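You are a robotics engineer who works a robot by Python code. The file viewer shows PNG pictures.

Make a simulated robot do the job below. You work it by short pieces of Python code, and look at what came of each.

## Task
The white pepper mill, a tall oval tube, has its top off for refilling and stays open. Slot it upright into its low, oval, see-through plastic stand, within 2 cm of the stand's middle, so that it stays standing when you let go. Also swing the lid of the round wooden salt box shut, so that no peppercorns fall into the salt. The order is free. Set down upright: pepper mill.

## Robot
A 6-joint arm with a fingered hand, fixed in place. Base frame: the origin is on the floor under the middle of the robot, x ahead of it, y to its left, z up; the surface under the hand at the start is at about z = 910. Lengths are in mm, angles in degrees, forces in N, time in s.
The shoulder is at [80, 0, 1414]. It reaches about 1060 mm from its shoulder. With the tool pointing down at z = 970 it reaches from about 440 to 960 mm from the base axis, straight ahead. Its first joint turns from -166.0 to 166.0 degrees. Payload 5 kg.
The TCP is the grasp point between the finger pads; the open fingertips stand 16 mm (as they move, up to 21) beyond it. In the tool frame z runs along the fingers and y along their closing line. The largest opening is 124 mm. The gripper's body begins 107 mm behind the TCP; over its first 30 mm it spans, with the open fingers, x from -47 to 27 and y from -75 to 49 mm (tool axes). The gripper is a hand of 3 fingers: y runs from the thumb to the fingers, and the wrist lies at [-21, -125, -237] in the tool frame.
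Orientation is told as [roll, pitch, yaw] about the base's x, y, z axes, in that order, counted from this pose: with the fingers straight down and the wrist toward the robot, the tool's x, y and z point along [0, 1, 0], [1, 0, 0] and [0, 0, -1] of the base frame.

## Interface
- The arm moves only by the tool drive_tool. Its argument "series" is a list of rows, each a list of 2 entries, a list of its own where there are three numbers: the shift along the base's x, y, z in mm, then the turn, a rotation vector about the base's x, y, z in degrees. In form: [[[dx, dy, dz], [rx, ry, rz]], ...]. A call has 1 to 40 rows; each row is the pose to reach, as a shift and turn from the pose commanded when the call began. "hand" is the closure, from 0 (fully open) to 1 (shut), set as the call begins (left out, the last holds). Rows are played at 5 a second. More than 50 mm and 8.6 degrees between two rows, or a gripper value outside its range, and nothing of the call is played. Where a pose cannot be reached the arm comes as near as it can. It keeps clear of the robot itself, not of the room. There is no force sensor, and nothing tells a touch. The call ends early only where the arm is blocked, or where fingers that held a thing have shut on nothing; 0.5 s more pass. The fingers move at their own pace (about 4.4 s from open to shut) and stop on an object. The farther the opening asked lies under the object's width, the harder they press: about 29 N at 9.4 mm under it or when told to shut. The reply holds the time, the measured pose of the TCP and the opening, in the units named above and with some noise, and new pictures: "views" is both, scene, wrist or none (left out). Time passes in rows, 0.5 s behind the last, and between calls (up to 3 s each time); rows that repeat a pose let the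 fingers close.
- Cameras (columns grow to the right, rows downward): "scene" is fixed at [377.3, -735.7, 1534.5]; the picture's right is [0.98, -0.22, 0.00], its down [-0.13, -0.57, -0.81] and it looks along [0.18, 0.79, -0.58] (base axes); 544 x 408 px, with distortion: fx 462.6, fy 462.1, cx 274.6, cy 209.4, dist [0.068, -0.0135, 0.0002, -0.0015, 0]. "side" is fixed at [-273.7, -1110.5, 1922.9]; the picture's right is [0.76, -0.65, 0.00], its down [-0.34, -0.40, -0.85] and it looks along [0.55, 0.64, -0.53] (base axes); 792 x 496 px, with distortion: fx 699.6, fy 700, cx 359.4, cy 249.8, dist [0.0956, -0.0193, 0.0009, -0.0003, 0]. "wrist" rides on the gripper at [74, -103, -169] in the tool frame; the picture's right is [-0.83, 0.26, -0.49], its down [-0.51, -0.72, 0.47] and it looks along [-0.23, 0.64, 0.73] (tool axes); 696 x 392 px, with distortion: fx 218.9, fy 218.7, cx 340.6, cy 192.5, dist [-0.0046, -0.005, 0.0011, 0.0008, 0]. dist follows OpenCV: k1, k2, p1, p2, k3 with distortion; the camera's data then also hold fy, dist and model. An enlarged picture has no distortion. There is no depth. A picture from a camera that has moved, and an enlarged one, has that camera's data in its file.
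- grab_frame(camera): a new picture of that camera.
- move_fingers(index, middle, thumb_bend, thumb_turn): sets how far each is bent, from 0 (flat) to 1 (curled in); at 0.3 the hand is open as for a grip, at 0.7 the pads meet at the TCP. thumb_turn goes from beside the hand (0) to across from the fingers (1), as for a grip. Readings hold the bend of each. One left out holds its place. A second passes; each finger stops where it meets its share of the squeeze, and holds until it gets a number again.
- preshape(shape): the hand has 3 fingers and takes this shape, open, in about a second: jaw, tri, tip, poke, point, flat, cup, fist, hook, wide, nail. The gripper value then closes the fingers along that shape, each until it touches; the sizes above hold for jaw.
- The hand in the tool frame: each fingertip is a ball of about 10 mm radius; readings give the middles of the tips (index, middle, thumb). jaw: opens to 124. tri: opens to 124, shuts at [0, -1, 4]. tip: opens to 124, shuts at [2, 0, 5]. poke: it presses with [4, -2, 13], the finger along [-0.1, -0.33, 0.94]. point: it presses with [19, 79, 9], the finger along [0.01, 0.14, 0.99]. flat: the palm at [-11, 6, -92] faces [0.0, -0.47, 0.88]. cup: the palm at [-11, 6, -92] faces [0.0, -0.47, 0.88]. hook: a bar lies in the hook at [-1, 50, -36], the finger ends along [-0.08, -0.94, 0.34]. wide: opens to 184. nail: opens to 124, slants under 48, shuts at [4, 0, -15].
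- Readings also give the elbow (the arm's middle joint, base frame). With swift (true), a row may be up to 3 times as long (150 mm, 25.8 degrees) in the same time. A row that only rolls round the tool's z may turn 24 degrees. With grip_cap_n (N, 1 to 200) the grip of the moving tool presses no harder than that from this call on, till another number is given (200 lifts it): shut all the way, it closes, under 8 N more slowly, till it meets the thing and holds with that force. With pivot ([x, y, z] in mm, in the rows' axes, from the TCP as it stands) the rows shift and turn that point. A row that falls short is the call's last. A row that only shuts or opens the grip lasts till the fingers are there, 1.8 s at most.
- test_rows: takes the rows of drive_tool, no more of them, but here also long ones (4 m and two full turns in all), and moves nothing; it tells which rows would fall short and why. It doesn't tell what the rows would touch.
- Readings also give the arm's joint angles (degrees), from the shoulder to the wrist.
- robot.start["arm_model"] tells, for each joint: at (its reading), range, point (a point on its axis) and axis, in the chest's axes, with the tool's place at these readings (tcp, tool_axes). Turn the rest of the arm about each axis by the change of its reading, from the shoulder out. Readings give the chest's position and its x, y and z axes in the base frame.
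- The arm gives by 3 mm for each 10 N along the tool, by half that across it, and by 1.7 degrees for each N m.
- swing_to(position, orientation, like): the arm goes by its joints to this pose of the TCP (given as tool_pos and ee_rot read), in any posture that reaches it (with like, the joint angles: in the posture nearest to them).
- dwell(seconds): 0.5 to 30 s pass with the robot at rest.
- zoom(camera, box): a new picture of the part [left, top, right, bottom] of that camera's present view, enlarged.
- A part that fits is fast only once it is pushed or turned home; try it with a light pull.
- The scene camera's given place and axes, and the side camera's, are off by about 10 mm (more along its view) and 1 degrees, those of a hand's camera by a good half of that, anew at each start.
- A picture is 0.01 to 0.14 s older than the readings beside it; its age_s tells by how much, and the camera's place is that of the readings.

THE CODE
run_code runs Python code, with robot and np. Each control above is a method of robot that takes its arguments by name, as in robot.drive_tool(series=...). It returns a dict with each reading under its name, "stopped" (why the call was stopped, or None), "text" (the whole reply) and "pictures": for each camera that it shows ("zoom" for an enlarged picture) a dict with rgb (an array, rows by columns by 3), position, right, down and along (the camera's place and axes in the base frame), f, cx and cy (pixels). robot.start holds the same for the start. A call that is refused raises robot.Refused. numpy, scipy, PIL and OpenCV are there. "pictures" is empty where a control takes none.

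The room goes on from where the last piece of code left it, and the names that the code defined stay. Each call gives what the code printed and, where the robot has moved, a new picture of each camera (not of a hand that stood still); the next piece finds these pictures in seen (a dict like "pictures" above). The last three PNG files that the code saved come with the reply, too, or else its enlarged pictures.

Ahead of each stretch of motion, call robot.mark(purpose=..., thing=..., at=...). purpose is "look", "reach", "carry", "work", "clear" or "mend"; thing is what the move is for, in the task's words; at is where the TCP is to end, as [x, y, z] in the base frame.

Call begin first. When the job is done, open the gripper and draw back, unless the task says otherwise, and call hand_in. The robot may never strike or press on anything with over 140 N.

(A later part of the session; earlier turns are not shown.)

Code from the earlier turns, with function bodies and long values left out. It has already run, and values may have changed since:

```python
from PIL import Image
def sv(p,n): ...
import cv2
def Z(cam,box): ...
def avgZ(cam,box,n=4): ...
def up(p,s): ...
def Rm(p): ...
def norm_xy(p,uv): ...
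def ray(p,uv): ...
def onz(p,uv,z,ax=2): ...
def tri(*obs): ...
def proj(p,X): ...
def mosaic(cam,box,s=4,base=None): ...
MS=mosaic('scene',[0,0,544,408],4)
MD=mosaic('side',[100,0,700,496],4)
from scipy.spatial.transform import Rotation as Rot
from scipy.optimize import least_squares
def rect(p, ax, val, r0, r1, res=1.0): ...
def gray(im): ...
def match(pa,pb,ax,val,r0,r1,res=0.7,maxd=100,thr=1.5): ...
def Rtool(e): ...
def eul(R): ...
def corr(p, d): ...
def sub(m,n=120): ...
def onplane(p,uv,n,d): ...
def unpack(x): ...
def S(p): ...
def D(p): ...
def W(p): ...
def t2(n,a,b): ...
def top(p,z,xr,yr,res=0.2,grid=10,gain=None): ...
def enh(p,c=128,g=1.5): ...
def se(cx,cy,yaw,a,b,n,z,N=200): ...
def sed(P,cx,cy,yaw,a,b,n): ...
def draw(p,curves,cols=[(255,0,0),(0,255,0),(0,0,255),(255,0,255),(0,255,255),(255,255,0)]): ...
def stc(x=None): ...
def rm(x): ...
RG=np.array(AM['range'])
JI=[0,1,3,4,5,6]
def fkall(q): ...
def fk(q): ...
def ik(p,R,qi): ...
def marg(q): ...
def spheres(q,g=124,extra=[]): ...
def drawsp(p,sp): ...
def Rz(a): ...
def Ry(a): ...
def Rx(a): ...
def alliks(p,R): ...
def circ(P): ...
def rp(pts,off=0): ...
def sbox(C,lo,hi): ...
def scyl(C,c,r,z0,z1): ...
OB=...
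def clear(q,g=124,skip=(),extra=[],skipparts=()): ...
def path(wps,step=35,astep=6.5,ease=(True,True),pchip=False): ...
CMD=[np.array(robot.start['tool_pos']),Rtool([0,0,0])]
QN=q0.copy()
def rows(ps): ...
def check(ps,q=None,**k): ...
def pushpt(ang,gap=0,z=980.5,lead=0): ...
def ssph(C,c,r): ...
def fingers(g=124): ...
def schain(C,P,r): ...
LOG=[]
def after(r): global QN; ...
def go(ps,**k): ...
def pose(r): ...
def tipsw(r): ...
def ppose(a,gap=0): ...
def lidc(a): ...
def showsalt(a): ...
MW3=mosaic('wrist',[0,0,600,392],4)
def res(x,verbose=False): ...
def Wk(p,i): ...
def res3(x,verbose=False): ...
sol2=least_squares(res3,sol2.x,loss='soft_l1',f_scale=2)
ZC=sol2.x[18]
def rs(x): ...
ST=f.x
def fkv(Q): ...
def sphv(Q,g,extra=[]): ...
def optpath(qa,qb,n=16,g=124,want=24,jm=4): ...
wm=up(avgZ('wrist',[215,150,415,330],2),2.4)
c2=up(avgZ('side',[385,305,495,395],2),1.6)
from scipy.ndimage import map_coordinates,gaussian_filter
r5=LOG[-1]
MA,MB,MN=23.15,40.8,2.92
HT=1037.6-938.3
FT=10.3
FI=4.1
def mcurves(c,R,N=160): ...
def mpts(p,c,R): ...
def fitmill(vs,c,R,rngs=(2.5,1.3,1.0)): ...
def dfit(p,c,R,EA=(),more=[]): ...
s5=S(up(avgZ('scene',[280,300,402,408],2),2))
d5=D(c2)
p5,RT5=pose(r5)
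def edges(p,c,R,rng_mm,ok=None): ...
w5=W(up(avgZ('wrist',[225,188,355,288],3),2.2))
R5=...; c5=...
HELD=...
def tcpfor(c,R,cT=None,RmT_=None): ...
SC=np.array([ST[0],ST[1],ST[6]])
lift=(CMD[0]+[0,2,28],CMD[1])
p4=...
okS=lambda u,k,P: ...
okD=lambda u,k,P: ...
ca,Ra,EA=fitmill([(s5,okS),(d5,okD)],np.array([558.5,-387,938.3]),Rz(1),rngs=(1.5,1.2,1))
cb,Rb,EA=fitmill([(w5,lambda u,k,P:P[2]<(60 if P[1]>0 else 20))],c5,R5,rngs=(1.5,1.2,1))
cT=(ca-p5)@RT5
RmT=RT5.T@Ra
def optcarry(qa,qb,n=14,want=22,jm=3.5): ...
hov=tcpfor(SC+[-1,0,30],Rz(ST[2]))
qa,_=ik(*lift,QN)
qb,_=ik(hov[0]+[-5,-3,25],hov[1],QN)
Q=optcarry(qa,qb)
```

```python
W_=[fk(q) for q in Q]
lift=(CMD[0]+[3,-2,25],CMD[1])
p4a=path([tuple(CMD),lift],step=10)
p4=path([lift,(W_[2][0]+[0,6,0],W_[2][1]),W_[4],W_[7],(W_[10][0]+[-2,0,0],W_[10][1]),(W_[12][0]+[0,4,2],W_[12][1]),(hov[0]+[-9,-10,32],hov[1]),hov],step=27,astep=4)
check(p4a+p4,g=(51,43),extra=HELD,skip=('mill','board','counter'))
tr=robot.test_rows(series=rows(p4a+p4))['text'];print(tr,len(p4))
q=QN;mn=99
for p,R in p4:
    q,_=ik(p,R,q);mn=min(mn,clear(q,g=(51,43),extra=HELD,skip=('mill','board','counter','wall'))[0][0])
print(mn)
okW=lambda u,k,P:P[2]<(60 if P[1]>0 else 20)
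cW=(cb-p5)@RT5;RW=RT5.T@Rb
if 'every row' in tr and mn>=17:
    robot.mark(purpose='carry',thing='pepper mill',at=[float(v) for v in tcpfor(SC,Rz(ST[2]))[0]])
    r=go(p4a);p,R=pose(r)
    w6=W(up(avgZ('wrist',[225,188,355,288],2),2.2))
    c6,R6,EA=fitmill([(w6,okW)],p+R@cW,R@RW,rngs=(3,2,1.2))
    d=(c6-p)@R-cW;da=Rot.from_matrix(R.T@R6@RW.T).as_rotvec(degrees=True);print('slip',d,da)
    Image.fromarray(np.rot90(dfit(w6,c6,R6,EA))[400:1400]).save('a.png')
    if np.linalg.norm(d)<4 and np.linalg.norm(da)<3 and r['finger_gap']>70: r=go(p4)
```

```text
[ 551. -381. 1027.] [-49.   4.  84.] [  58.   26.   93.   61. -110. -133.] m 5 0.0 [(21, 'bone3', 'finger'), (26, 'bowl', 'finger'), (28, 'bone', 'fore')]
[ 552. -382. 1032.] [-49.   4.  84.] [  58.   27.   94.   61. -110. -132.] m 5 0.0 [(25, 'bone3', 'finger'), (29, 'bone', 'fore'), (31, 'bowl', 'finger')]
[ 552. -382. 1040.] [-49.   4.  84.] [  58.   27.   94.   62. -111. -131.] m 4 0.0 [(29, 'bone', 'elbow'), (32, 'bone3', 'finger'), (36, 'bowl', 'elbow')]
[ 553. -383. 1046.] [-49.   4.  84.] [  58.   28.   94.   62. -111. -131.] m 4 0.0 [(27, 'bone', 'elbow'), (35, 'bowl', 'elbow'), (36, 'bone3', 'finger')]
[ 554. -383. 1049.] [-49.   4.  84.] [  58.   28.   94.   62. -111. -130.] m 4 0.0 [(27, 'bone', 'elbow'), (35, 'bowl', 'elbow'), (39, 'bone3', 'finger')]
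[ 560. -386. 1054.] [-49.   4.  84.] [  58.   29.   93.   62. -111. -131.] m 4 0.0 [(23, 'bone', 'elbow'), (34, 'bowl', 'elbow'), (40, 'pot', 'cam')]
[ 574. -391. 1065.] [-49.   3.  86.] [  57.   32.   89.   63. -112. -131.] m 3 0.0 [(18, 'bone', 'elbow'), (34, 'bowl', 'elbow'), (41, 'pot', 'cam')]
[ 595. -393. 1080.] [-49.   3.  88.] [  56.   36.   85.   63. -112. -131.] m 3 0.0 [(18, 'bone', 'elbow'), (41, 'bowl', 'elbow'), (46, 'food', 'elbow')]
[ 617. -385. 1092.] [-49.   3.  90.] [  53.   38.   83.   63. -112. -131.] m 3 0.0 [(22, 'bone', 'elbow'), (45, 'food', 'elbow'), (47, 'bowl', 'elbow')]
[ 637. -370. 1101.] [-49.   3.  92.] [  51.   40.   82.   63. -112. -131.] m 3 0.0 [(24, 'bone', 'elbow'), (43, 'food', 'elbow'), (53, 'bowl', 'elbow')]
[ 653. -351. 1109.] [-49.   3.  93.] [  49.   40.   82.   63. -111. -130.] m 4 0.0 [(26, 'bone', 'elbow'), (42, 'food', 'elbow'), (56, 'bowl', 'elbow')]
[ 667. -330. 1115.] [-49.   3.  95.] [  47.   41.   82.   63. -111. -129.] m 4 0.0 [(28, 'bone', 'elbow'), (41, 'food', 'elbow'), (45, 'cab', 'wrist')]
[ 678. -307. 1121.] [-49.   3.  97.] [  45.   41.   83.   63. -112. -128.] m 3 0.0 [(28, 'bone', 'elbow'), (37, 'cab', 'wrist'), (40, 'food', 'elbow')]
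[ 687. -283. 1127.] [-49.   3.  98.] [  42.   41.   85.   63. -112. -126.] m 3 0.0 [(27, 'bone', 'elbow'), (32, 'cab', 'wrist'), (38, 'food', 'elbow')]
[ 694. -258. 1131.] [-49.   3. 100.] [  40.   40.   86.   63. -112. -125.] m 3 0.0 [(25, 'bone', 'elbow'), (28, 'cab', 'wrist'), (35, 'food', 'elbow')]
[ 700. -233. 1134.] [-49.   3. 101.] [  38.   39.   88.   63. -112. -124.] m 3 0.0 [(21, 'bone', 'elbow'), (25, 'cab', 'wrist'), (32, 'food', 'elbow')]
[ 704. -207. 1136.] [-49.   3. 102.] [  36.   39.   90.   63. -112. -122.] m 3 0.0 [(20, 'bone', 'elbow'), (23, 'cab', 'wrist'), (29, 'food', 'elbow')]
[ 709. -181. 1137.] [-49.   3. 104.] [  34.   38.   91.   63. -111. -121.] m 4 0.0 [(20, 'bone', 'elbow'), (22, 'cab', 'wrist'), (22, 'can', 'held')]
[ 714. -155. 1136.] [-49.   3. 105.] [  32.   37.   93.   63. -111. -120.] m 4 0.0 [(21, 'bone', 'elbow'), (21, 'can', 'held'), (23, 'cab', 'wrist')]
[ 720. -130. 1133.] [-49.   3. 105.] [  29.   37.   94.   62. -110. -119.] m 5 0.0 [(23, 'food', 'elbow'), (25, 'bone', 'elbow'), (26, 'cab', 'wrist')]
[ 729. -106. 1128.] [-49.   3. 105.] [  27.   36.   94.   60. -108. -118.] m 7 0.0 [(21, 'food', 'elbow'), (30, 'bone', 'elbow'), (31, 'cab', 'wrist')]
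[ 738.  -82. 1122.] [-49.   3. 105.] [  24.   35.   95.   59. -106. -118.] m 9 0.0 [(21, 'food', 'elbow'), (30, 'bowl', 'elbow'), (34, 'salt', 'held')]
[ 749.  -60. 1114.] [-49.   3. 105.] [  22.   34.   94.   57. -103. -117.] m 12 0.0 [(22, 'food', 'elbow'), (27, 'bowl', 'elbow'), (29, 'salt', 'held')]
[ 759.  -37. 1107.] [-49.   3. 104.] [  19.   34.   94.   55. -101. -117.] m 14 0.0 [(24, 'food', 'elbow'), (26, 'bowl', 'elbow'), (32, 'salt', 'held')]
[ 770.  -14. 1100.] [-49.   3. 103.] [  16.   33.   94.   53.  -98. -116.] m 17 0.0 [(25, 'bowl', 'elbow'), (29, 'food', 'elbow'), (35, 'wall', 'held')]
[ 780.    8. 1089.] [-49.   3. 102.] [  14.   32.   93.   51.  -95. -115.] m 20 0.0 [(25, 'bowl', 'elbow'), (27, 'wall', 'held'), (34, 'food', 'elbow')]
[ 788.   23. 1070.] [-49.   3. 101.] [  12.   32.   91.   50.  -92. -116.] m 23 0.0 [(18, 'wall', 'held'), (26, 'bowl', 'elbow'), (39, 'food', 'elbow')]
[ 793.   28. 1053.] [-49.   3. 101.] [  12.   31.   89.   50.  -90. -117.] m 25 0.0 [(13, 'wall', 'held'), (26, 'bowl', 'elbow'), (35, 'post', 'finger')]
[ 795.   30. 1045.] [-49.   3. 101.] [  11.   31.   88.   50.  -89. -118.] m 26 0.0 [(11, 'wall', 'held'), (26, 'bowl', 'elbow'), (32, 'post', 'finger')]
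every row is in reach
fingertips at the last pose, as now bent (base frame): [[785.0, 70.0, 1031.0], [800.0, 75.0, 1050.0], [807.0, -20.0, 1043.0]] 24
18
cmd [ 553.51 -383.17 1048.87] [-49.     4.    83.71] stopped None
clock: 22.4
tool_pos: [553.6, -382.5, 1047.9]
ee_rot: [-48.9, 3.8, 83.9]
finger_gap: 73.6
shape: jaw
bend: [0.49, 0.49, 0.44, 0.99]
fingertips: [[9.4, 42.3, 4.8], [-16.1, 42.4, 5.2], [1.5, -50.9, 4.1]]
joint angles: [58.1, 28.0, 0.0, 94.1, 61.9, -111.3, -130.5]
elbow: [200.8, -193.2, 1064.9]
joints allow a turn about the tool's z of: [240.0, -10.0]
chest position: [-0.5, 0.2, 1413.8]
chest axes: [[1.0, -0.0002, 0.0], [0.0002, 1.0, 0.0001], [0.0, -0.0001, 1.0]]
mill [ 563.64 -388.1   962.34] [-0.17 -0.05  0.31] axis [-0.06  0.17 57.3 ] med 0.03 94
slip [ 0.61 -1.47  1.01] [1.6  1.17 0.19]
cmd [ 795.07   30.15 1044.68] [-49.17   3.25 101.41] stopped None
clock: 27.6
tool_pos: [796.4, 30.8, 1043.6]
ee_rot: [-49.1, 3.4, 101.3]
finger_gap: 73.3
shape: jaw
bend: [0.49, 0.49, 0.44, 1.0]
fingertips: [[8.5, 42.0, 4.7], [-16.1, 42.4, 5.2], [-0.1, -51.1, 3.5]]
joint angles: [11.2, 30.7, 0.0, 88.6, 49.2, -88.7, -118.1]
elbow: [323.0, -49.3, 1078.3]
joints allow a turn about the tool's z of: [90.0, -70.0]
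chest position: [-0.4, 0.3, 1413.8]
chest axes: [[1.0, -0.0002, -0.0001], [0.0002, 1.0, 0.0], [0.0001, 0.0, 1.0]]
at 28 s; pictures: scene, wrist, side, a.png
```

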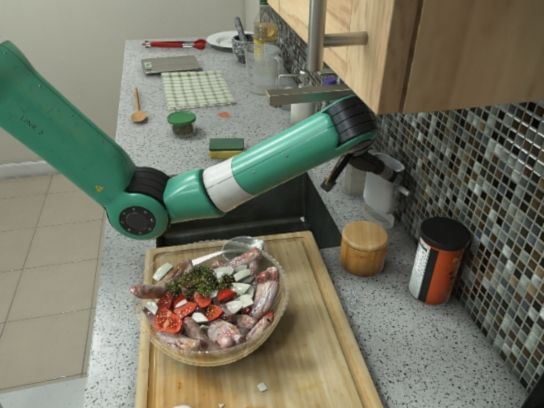

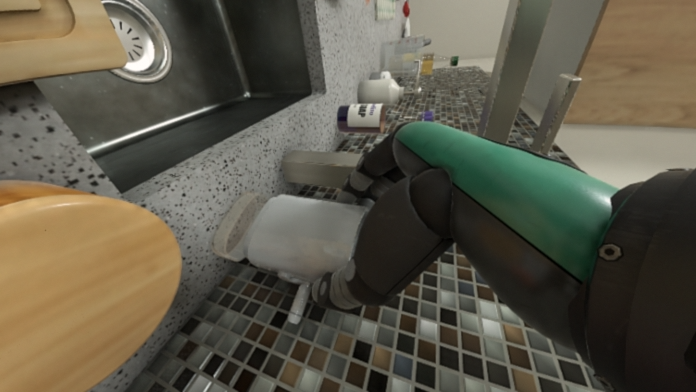

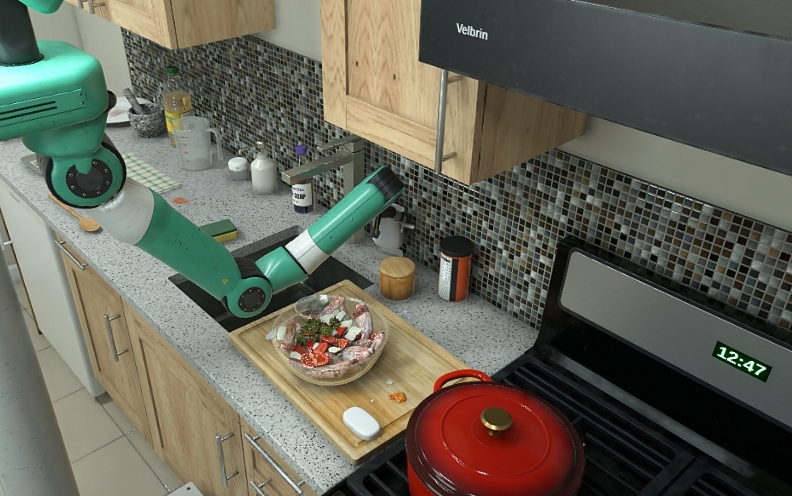

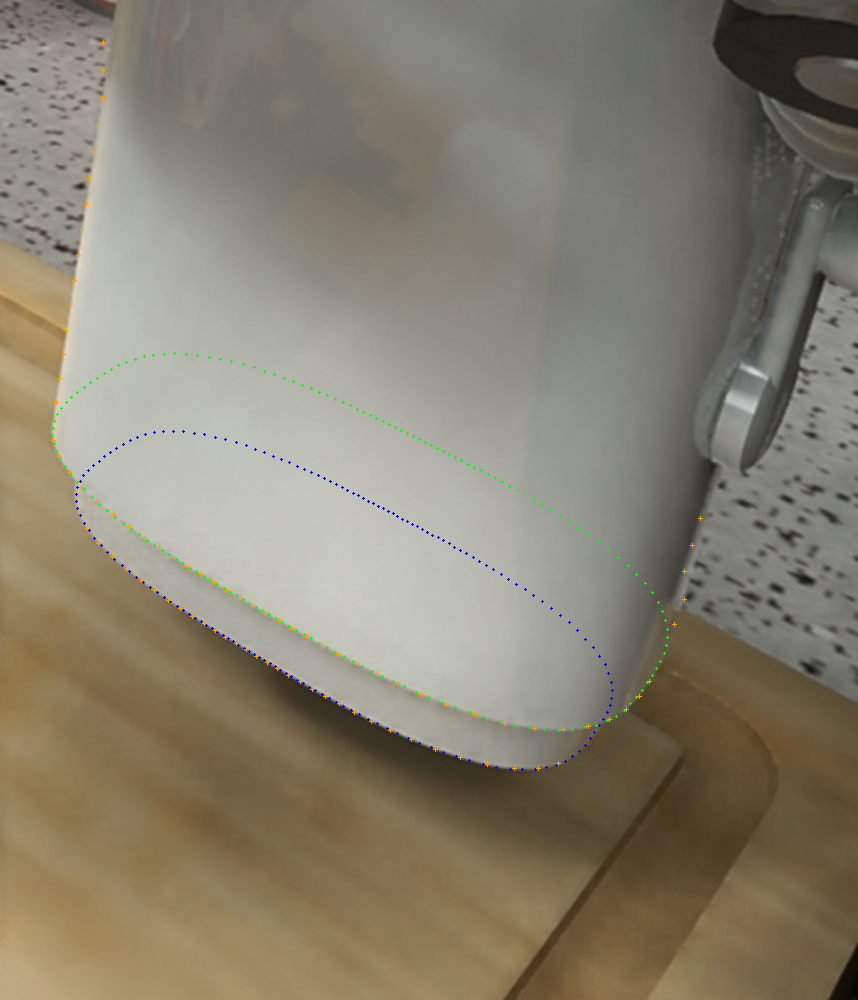

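```python
r7=LOG[-1];p7,RT7=pose(r7)
def regw(box=[20,0,560,392]):
    M=W(mosaic('wrist',box,4));X=[];U=[];wt=[]
    for ref,ax,val,r0,r1_,rs_,w_ in ((Wk(MW3,2),2,ZC,(640,850),(-250,300),.5,1),(S(MS),2,ZC,(640,850),(-250,300),.6,1),(Wk(MW3,2),0,sol2.x[19],(-250,200),(905,1200),1.0,.4),(D(MD),0,sol2.x[19],(-250,400),(905,1300),1.0,.3)):
        try:
            ua,ub=match(ref,M,ax,val,r0,r1_,res=rs_,maxd=10,thr=.8)
            if len(ua)>15: X.append(onz(ref,ua,val,ax));U.append(ub);wt+=[w_]*len(ua)
        except Exception as e: print('no match',e)
    X=np.vstack(X);U=np.vstack(U);wt=np.array(wt)
    f=least_squares(lambda d:((proj(corr(M,d),X)-U)*wt[:,None]).ravel(),np.zeros(6),loss='soft_l1',f_scale=.7);print('wrist corr',f.x,np.median(np.abs(f.fun)));return f.x
dW=regw()
w7=corr(W(up(avgZ('wrist',[205,180,375,295],4),2.4)),dW)
s7=S(up(avgZ('scene',[335,145,440,235],4),2.2));d7=D(up(avgZ('side',[350,195,440,270],4),1.8))
okS=lambda u,k,P:(k in('top','in') and P[0]>5) or (k=='sil' and (P[0]>0 or P[2]<60)) or k in('body','foot')
okD=lambda u,k,P:(k in('top','in') and P[0]>5 and P[1]<0) or (k=='sil' and P[2]<25) or k in('body','foot')
c7,R7,EA=fitmill([(w7,okW)],p7+RT7@cW,RT7@RW,rngs=(3,2,1.2))
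c7,R7,EA=fitmill([(w7,okW),(s7,okS),(d7,okD)],c7,R7,rngs=(2.5,1.5,1.2,1))
Image.fromarray(np.rot90(dfit(w7,c7,R7,EA,stc()[:2]))[200:1550]).save('a.png');Image.fromarray(dfit(s7,c7,R7,EA,stc()[:2])).save('b.png');Image.fromarray(dfit(d7,c7,R7,EA,stc()[:2])).save('c.png')
```

```text
1266 1247 shift [0.83 1.45 0.  ] range [664.21 -98.45 909.84] [847.44 293.03 909.84]
544 496 shift [0.93 1.39 0.  ] range [673.91 -79.41 909.84] [847.46 297.23 909.84]
29 21 shift [0.   1.32 0.94] range [850.57 -97.59 917.58] [ 850.57  -45.68 1038.18]
90 63 shift [0.   0.55 0.66] range [850.57 -95.54 912.43] [ 850.57  392.93 1160.91]
wrist corr [-1.48  0.68 -1.2   0.11  0.13 -0.01] 0.12339607594316249
mill [805.46  28.86 959.09] [ 0.88 -0.75 18.87] axis [-0.43 -1.07 57.29] med 0.03 90
mill [802.44  25.1  962.67] [ 0.31  0.07 18.47] axis [ 0.16 -0.27 57.3 ] med 0.19 362
at 28 s; pictures: a.png, b.png, c.png
```

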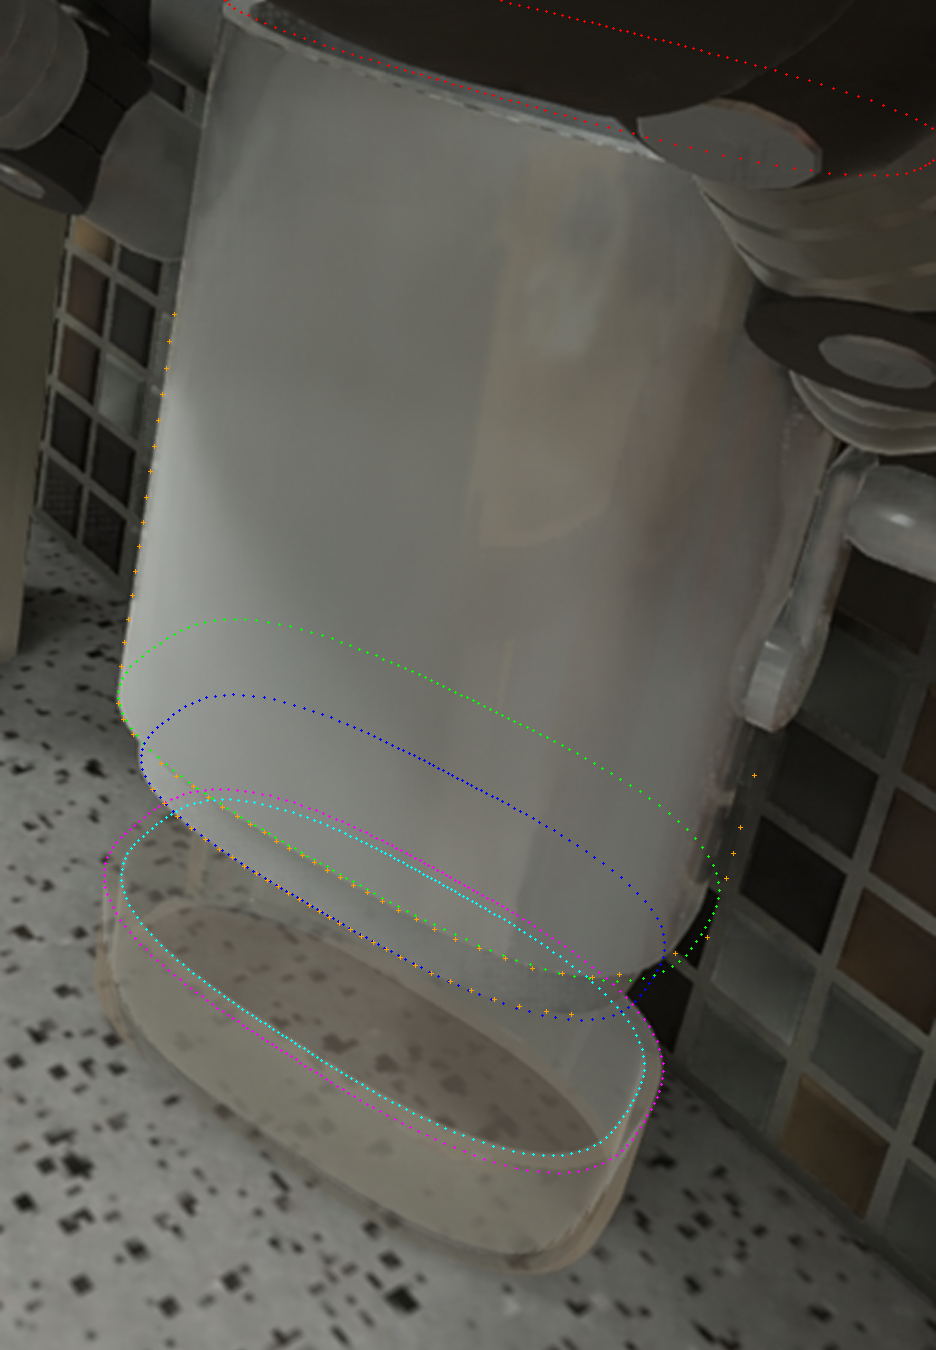

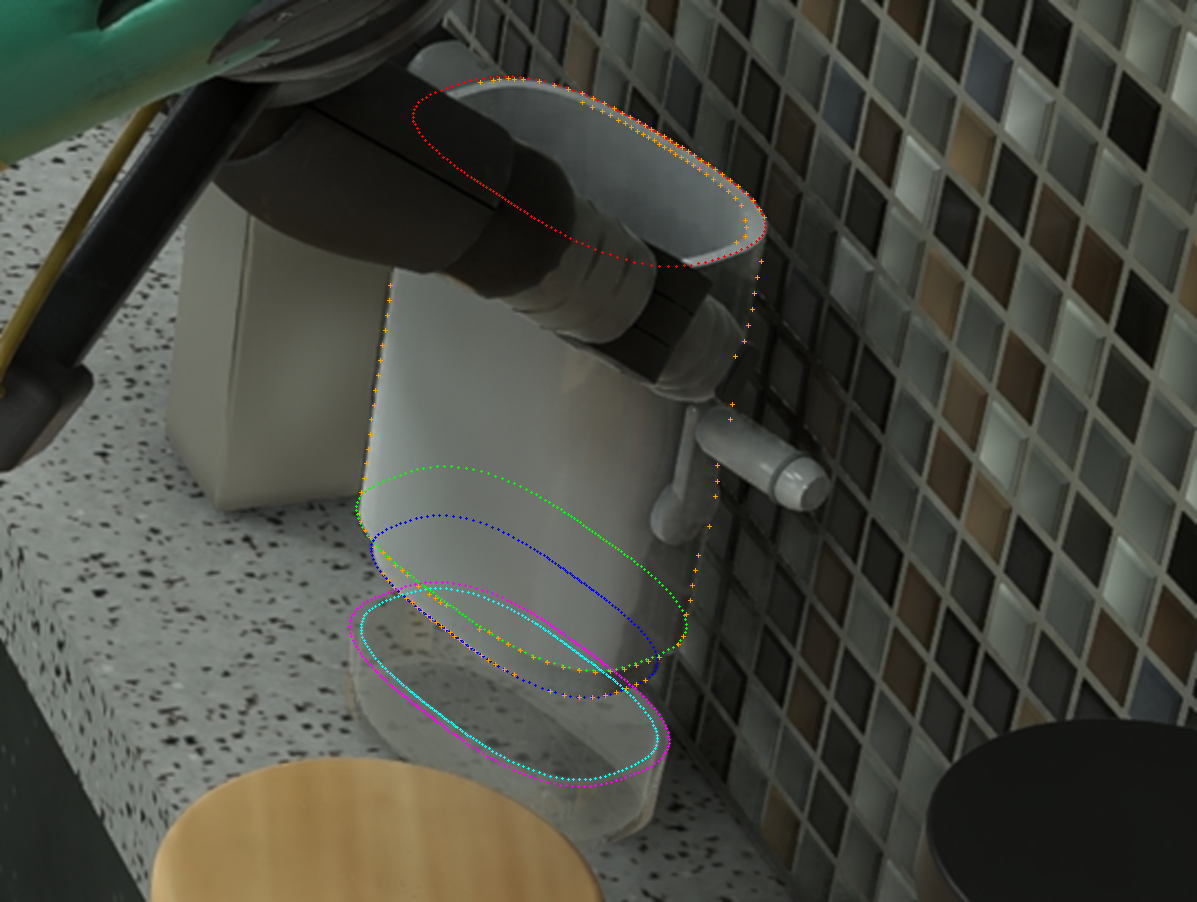

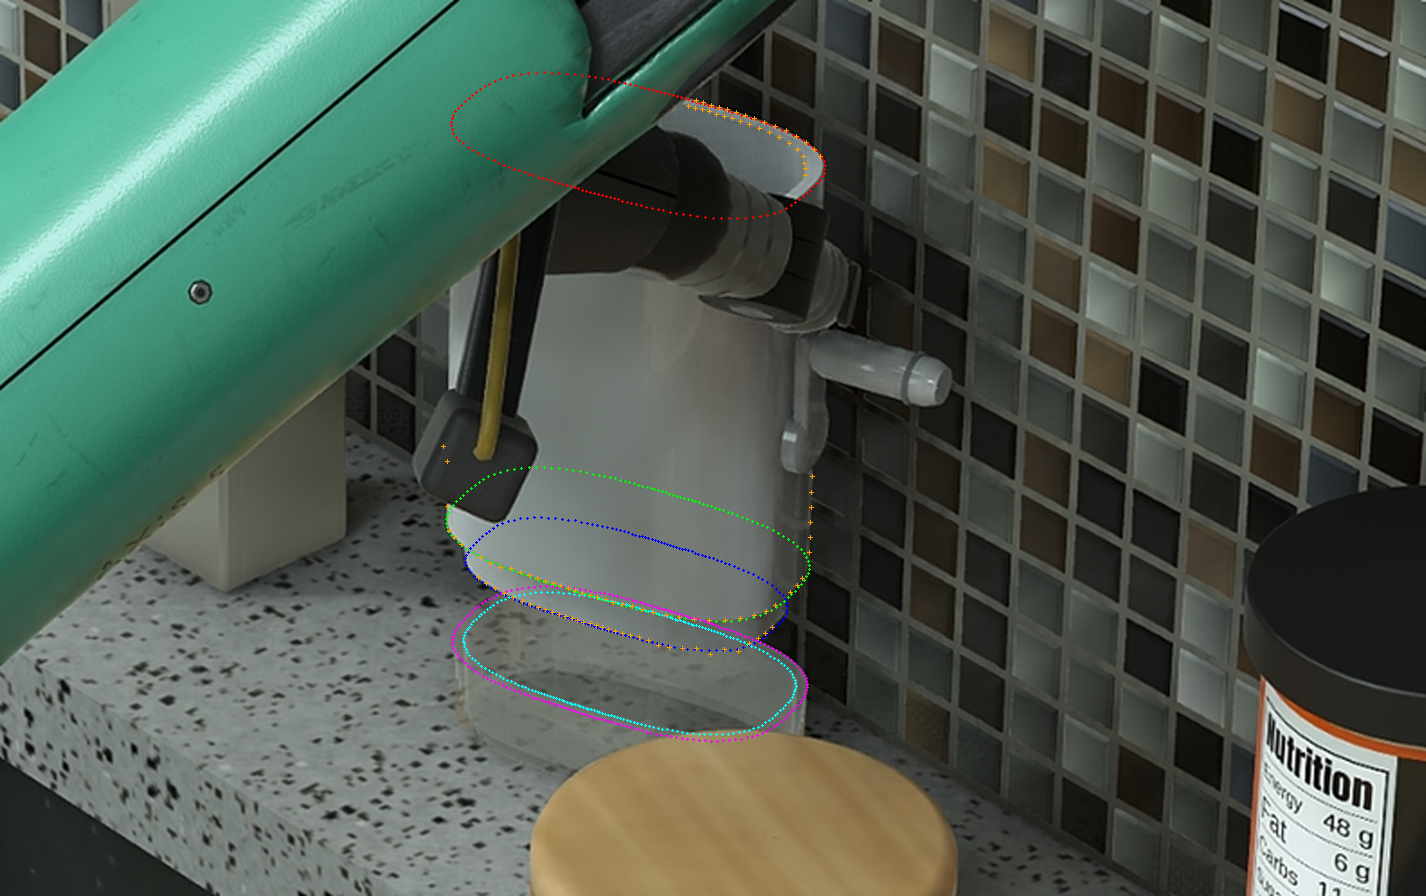

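```python
wt7=corr(W(up(avgZ('wrist',[325,195,395,255],6),2.4)),dW)
A=np.clip((np.asarray(wt7['rgb'])-20)*2.2,0,255).astype(np.uint8)
Image.fromarray(np.rot90(A)[400:1100]).save('a.png');print(A.shape)
wb7=corr(W(up(avgZ('wrist',[205,185,305,285],8),3)),dW)
A=np.clip((np.asarray(wb7['rgb'])-30)*2.0,0,255).astype(np.uint8);print(A.shape)
Image.fromarray(np.rot90(A)[650:1600]).save('b.png')
```

```text
(936, 1670, 3)
(1170, 2088, 3)
at 28 s; pictures: a.png, b.png
```

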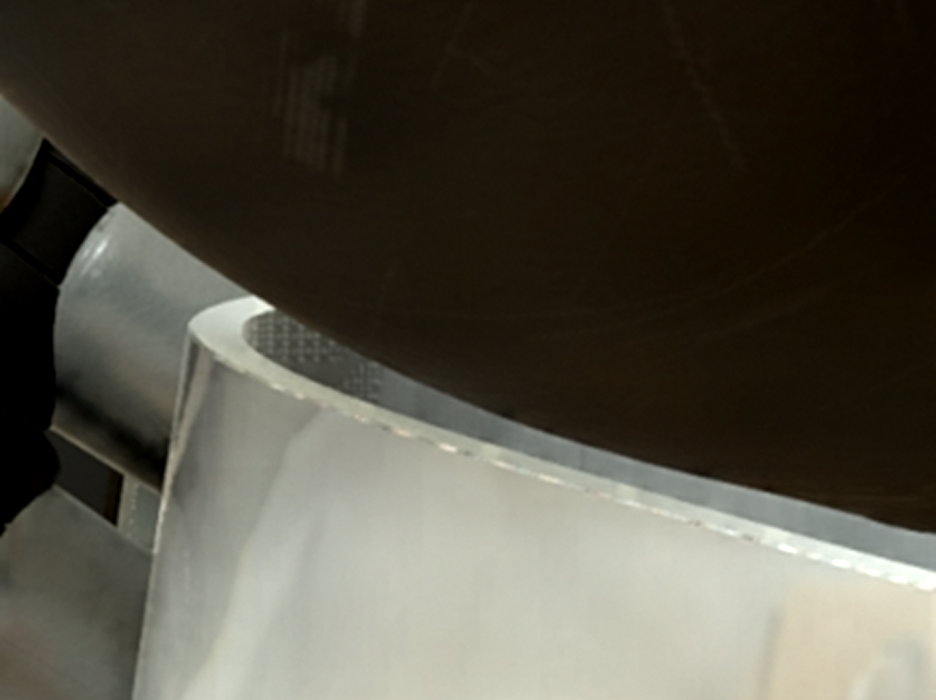

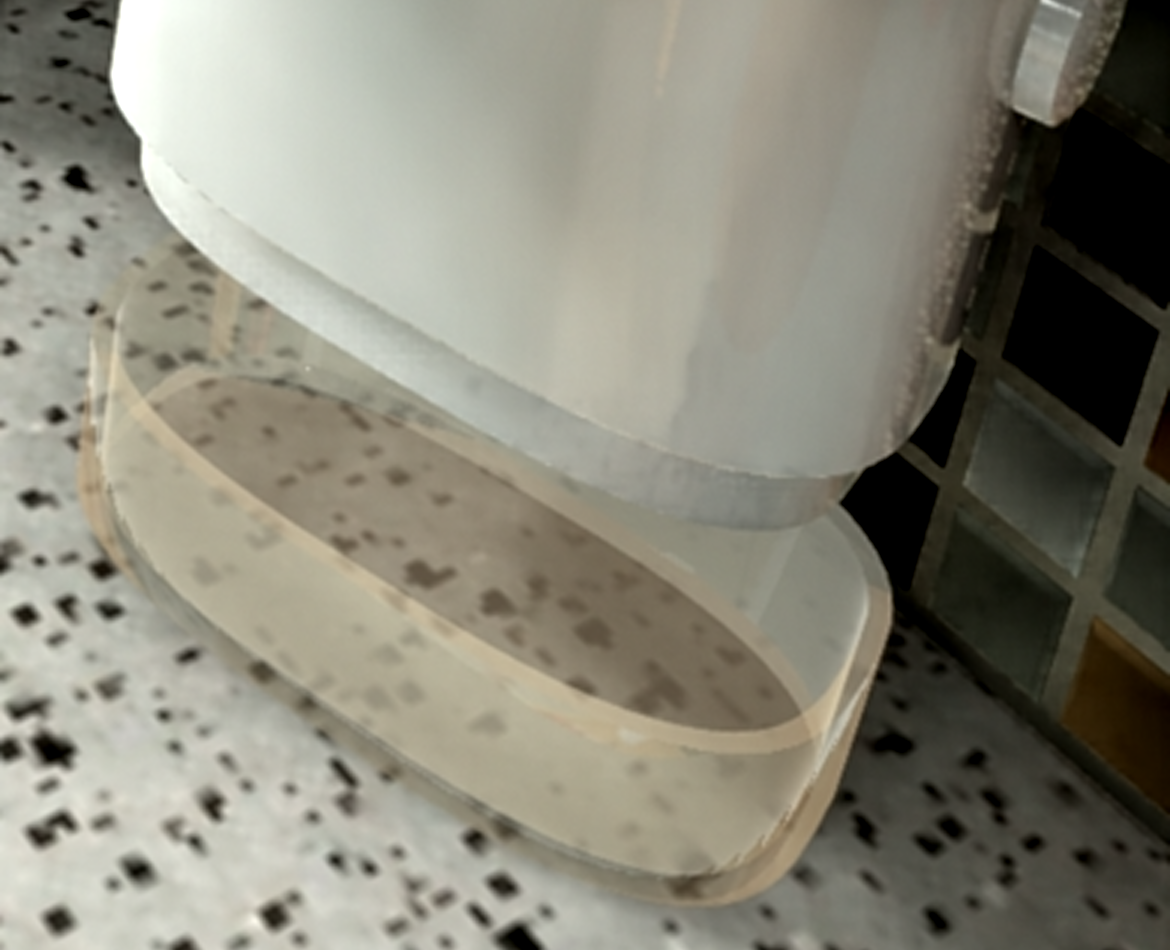

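```python
def unrot(pts,Wd,off): pts=np.array(pts,float);return np.c_[Wd-1-(pts[:,1]+off),pts[:,0]]
def cdist(p,curve,U):
    C=proj(p,curve);A_,B_=C[:-1],C[1:];T=B_-A_;L=(T**2).sum(1)+1e-12
    t=np.clip(((U[:,None]-A_)*T).sum(2)/L,0,1);Dv=U[:,None]-(A_+t[...,None]*T);d=np.linalg.norm(Dv,axis=2);j=d.argmin(1);i=np.arange(len(U))
    sg=np.sign(T[j,0]*Dv[i,j,1]-T[j,1]*Dv[i,j,0]);return sg*d[i,j]*((curve[j]-p['position'])@p['along'])/p['f']
def mres(p,kind,U,c,R,dm):
    a,b,n,ht,ft,fa,fb,wl=dm;N=240
    if kind=='sil':
        o=(p['position']-c)@R;x=se(0,0,0,a,b,n,0,1441);d=x[:,:2]-o[:2];an=np.arctan2(-o[0]*d[:,1]+o[1]*d[:,0],-(d@o[:2]))
        e=np.array([cdist(p,np.array([x[i]+[0,0,z] for z in np.linspace(-5,ht+5,6)])@R.T+c,U) for i in (an.argmin(),an.argmax())]);return e[np.abs(e).argmin(0),np.arange(len(U))]
    cv={'top':(a,b,n,ht),'in':(a-wl,b-wl,n,ht),'body':(a,b,n,0),'foot':(a-fa,b-fb,n,-ft)}[kind]
    return cdist(p,se(0,0,0,*cv,N)@R.T+c,U)
obsW=[(wt7,'top',unrot([(255,296),(215,306),(190,328),(215,357),(270,384),(340,412),(420,440),(550,480),(700,525),(830,563),(925,588)],1670,400)),
(wt7,'in',unrot([(270,311),(243,326),(262,355),(320,383),(400,414),(520,452),(650,492),(790,533),(920,567)],1670,400)),
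(wt7,'sil',unrot([(185,350),(168,460),(155,540),(135,690)],1670,400)),
(wb7,'sil',unrot([(117,10),(112,60),(962,335),(975,290),(990,240)],2088,650)),
(wb7,'body',unrot([(116,103),(140,137),(200,195),(280,252),(380,315),(480,370),(580,417),(680,455),(760,476),(820,478),(865,468),(905,443),(940,392)],2088,650)),
(wb7,'foot',unrot([(143,180),(165,217),(220,268),(300,325),(400,385),(500,442),(600,490),(690,521),(760,530),(810,522),(840,502)],2088,650))]
obsF=[(e[0],k,e[2][e[5]==k]) for e in EA if e[0] is not w7 for k in set(e[5])]
def shifted(p,d): q=dict(p);q['position']=p['position']+d[0]*p['right']+d[1]*p['down'];return q
dm0=np.array([23.15,40.7,2.92,99.3,10.3,4.1,4.1,2.8]);dsg=np.array([.3,.3,.15,.6,1,1,1,.3])
def rj(x,v=False):
    c=x[:3];R=Rot.from_euler('xyz',x[3:6],degrees=True).as_matrix();dm=x[6:14];o=[(dm-dm0)/dsg,x[14:18]/.2]
    for p,k,U in obsW:
        e=mres(p,k,U,c,R,dm);o.append(e/.12)
        if v: print('W',k,e.mean().round(2),e.std().round(2))
    for p,k,U in obsF:
        e=mres(shifted(p,x[14:16] if p is s7 else x[16:18]),k,U,c,R,dm);o.append(e/.35)
        if v: print('S' if p is s7 else 'D',k,np.median(e).round(2),np.median(np.abs(e)).round(2))
    return np.concatenate(o)
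fj=least_squares(rj,np.r_[804.5,27.5,960.5,.5,-.3,18.6,dm0,0,0,0,0],loss='cauchy',f_scale=1.5,diff_step=None);rj(fj.x,True);print(fj.x);print(np.sqrt(np.diag(np.linalg.inv(fj.jac.T@fj.jac))))
w7o=unrot([(130,265),(97,315),(165,468),(240,528),(340,597),(440,657),(540,708),(640,742),(730,756),(790,748),(888,630),(888,580),(860,530)],2088,650)
w7i=unrot([(118,325),(125,375),(170,435),(250,503),(350,570),(450,628),(550,677),(650,715),(730,731),(790,722),(835,680),(868,610),(858,560)],2088,650)
def rs2(x):
    cx,cy,yaw,a,b,n,zt,t,tb=x
    return np.r_[rs(x),sed(onz(wb7,w7o,zt),cx,cy,yaw,a,b,n),1.5*sed(onz(wb7,w7i,zt),cx,cy,yaw,a-t,b-t,n)]
f=least_squares(rs2,ST,loss='soft_l1',f_scale=.3);print('stand',f.x,f.fun[-26:]);ST=f.x
```

```text
W top 0.02 0.07
W in -0.04 0.07
W sil 0.04 0.06
W sil 0.01 0.09
W body 0.06 0.15
W foot -0.02 0.06
S body 0.06 0.16
S foot -0.0 0.03
S top 0.0 0.03
S sil -0.01 0.18
S in 0.08 0.08
D body -0.15 0.19
D foot 0.01 0.04
D top -0.14 0.14
D sil 0.26 0.27
D in -0.01 0.05
[804.48  27.99 959.92   0.35   0.27  18.19  23.7   40.77   2.83  99.39   9.91   4.11   3.99   3.2    0.07   0.14  -0.35   0.73]
[0.18 0.17 0.23 0.09 0.16 0.23 0.12 0.11 0.03 0.17 0.21 0.26 0.14 0.08 0.1  0.07 0.11 0.07]
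stand [804.72  26.11  18.12  23.49  40.31   2.82 930.43   2.26   1.79] [-0.05 -0.31  1.38  1.49  1.67  1.37  0.99  0.26 -0.17 -0.3  -0.27  0.02 -0.01 -0.3   0.32  0.6   0.88  0.87  0.17 -0.66 -0.9  -0.45 -0.05 -0.11
  0.18  0.43]
at 28 s; pictures: none, as the robot has not moved
```

```python
c7=fj.x[:3];R7=Rot.from_euler('xyz',fj.x[3:6],degrees=True).as_matrix();DM=fj.x[6:14]
MA,MB,MN,HT,FT,FI=DM[0],DM[1],DM[2],DM[3],DM[4],4.05
# the mill's pose in the (registered) wrist camera's frame
cC=Rm(w7)@(c7-w7['position']);RC=Rm(w7)@R7
def target(c,R,cg,Rg_):
    dR=Rg_@R.T;return cg+dR@(CMD[0]-c),dR@CMD[1]
SC=np.array([ST[0],ST[1],ST[6]])
tg=target(c7,R7,SC+[0,0,FT+3.2],Rz(ST[2]))
p5_=path([tuple(CMD),tg],step=7);check(p5_,g=(51,43),extra=HELD,skip=('mill','board','counter'))
r=go(p5_);r8=r
def measure():
    global dW
    dW=regw()
    w=corr(W(up(avgZ('wrist',[205,180,375,295],4),2.4)),dW)
    c=w['position']+Rm(w).T@cC;R=Rm(w).T@RC
    print('rigid:',c-SC,Rot.from_matrix(R).as_euler('xyz',degrees=True))
    # did the mill shift in the picture?
    a=gray(w7['rgb']).astype(np.float32);b=gray(w['rgb']).astype(np.float32)
    for nm,v in (('crank',(0,-44,35)),('knob',(0,-60,62)),('rim',(-15,35,HT))):
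        u=proj(w7,c7+R7@np.array(v,float))[0].astype(int);T=a[u[1]-25:u[1]+25,u[0]-25:u[0]+25];Sx=b[max(0,u[1]-40):u[1]+40,u[0]-40:u[0]+40]
        try: m=cv2.matchTemplate(Sx,T,cv2.TM_CCOEFF_NORMED);_,mx,_,lc=cv2.minMaxLoc(m);print(nm,np.array(lc)-15,round(mx,2))
        except Exception as e: pass
    s=S(up(avgZ('scene',[335,155,440,240],4),2.2))
    Image.fromarray(np.rot90(draw(enh(w,90,1.8),mcurves(c,R)[:3]+stc()[:2]))[700:1500]).save('a.png');Image.fromarray(draw(enh(s,100,1.5),mcurves(c,R)[:3]+stc()[:2])).save('b.png')
    return c,R,w,s
c8,R8,w8,s8=measure()
```

```text
[ 795.   30. 1043.] [-49.   3. 101.] [  11.   31.   88.   50.  -89. -118.] m 26 0.0 [(11, 'wall', 'held'), (26, 'bowl', 'elbow'), (32, 'post', 'finger')]
[ 795.   30. 1039.] [-49.   3. 101.] [  11.   30.   88.   49.  -88. -119.] m 27 0.0 [(11, 'wall', 'held'), (26, 'bowl', 'elbow'), (33, 'post', 'finger')]
[ 795.   29. 1034.] [-49.   3. 101.] [  11.   30.   88.   49.  -88. -120.] m 27 0.0 [(11, 'wall', 'held'), (25, 'bowl', 'elbow'), (33, 'post', 'finger')]
[ 795.   29. 1030.] [-49.   4. 101.] [  11.   30.   88.   49.  -87. -120.] m 28 0.0 [(11, 'wall', 'held'), (25, 'bowl', 'elbow'), (33, 'post', 'finger')]
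[ 795.   29. 1028.] [-49.   4. 101.] [  11.   30.   88.   49.  -87. -120.] m 28 0.0 [(11, 'wall', 'held'), (25, 'bowl', 'elbow'), (33, 'post', 'finger')]
cmd [ 794.77   28.65 1028.23] [-49.49   3.57 101.31] stopped None
clock: 29.0
tool_pos: [793.9, 28.7, 1027.7]
ee_rot: [-49.5, 3.5, 101.3]
finger_gap: 73.3
shape: jaw
bend: [0.49, 0.49, 0.44, 1.0]
fingertips: [[8.5, 42.0, 4.7], [-16.1, 42.4, 5.2], [-0.1, -51.1, 3.5]]
joint angles: [11.4, 29.6, 0.0, 87.5, 49.4, -87.2, -120.3]
elbow: [314.5, -47.4, 1073.2]
joints allow a turn about the tool's z of: [90.0, -70.0]
chest position: [-0.4, 0.3, 1413.8]
chest axes: [[1.0, -0.0002, -0.0001], [0.0002, 1.0, 0.0], [0.0001, 0.0, 1.0]]
1035 1021 shift [1.08 0.63 0.  ] range [ 651.11 -100.78  909.84] [847.44 292.02 909.84]
519 500 shift [0.99 0.75 0.  ] range [653.78 -74.45 909.84] [847.38 297.58 909.84]
22 16 shift [0.   0.64 0.86] range [850.57 -74.26 917.58] [ 850.57  -26.38 1070.13]
92 63 shift [ 0.   -0.06  0.17] range [850.57 -82.11 916.87] [ 850.57  362.72 1160.91]
wrist corr [-0.35 -1.04 -1.17 -0.09  0.01 -0.05] 0.11601350284030332
rigid: [-0.08  0.05 13.4 ] [ 0.1 -0.2 18.2]
crank [ 0 -1] 0.96
rim [0 1] 0.98
at 29 s; pictures: scene, wrist, side, a.png, b.png
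```

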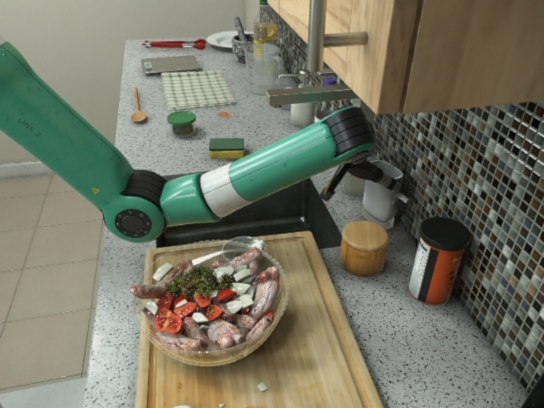

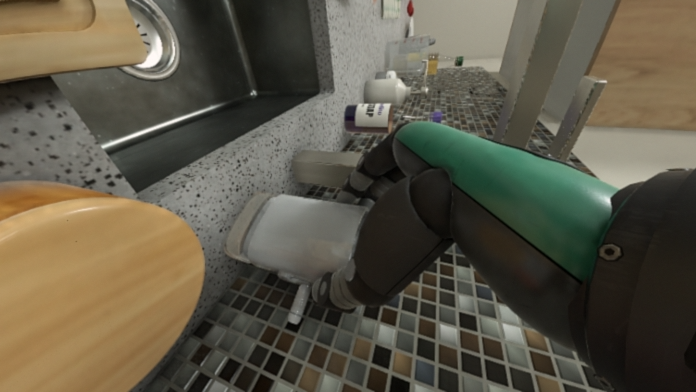

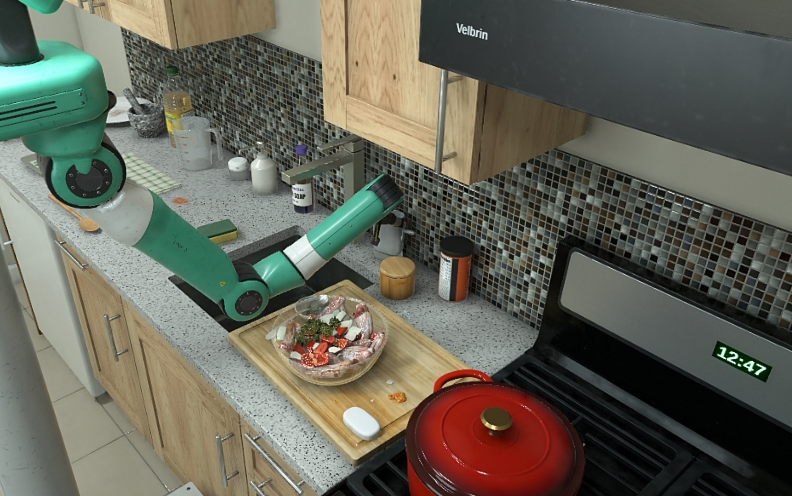

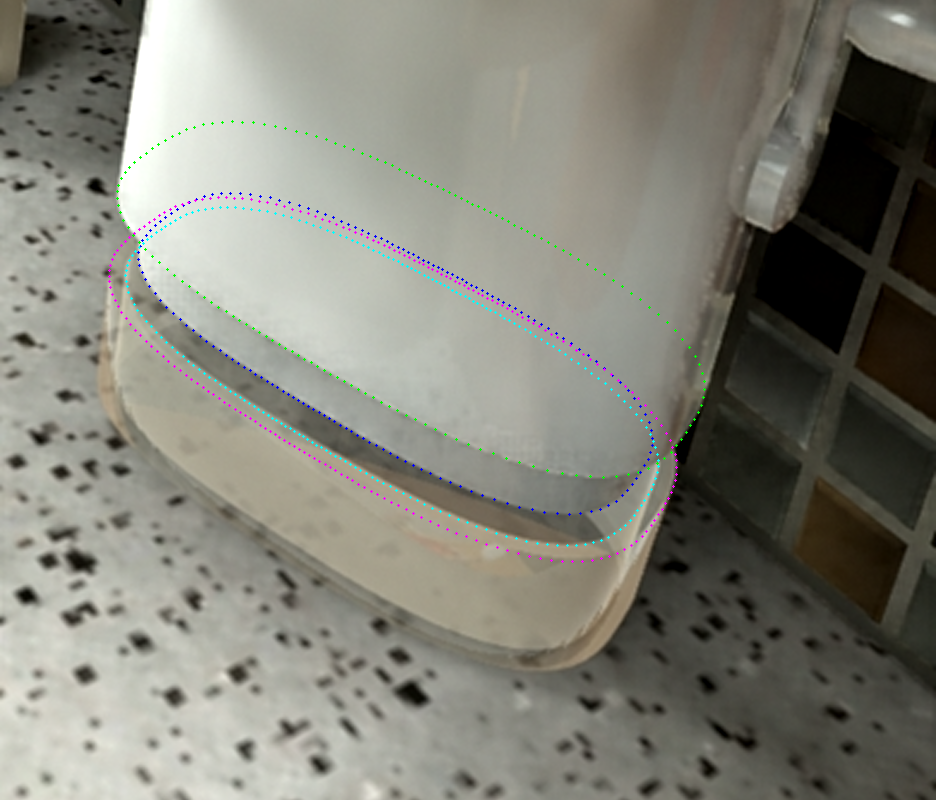

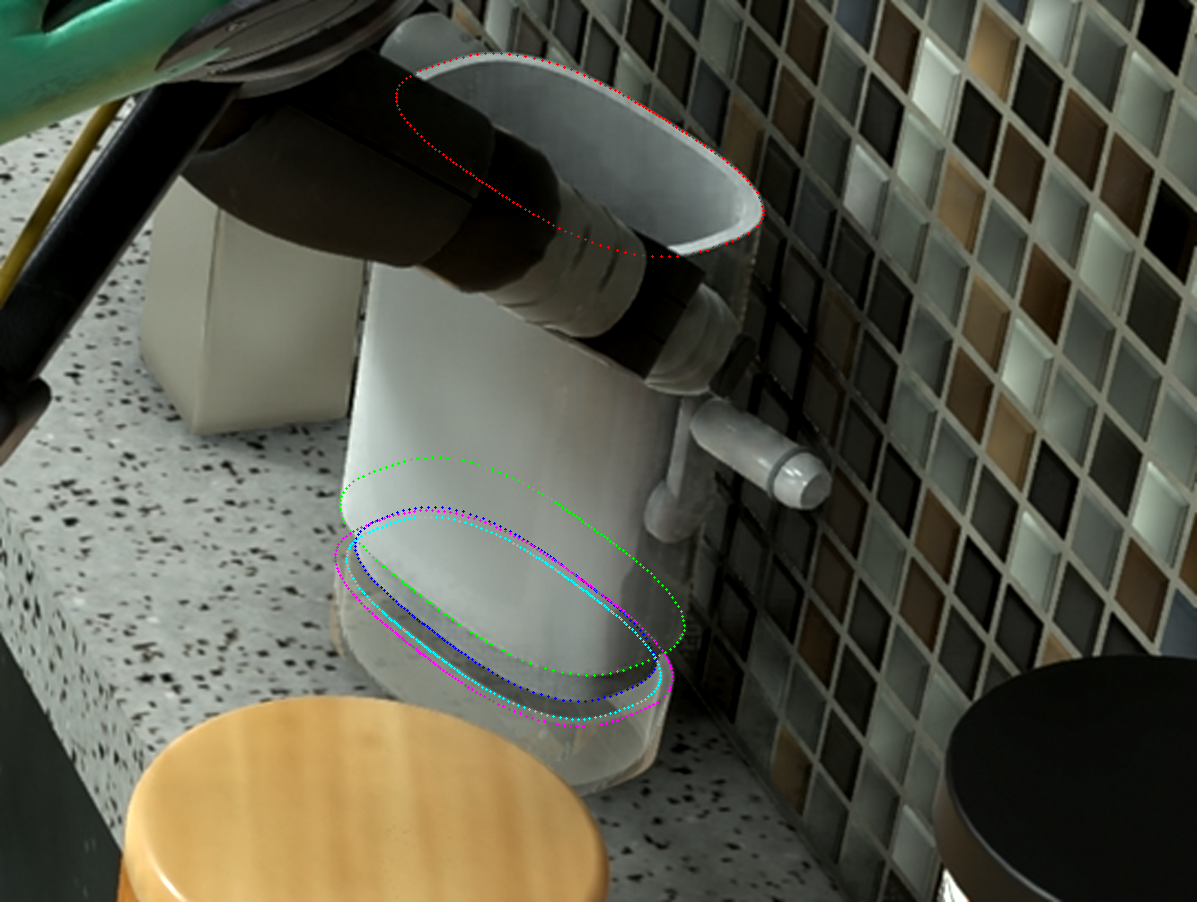

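```python
p0_=CMD[0].copy()
r=go([(p0_+[0,0,-d],CMD[1]) for d in (1.5,4,7,10,12.3,13.6,14.2)]);r9=r
c9,R9,w9,s9=measure()
```

```text
cmd [ 794.77   28.65 1014.03] [-49.49   3.57 101.31] stopped None
clock: 30.5
tool_pos: [794.0, 29.1, 1022.2]
ee_rot: [-50.1, 3.5, 101.2]
finger_gap: 73.4
shape: jaw
bend: [0.49, 0.49, 0.44, 1.0]
fingertips: [[7.4, 41.6, 3.4], [-16.1, 42.4, 5.2], [-2.9, -51.4, 4.0]]
joint angles: [11.5, 29.1, 0.0, 87.2, 49.8, -86.1, -121.2]
elbow: [310.3, -46.3, 1070.0]
joints allow a turn about the tool's z of: [90.0, -70.0]
chest position: [-0.3, -0.6, 1414.0]
chest axes: [[1.0, -0.0002, 0.0005], [0.0002, 1.0, 0.0], [-0.0005, 0.0, 1.0]]
999 986 shift [-0.38  0.84  0.  ] range [651.11 -67.27 909.84] [847.12 296.58 909.84]
513 495 shift [-0.41  0.8   0.  ] range [651.01 -65.25 909.84] [844.95 298.02 909.84]
16 12 shift [0.   0.77 0.44] range [850.57 -74.26 917.58] [ 850.57   -9.68 1083.25]
79 55 shift [0.   1.05 0.18] range [850.57 -82.11 912.43] [ 850.57  352.69 1170.09]
wrist corr [-0.76  0.63 -0.31 -0.01  0.09 -0.04] 0.11133462411423238
rigid: [0.99 0.66 7.47] [ 0.15 -0.83 18.15]
crank [13  5] 0.96
rim [-8 15] 0.4
at 31 s; pictures: scene, wrist, side, a.png, b.png
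```

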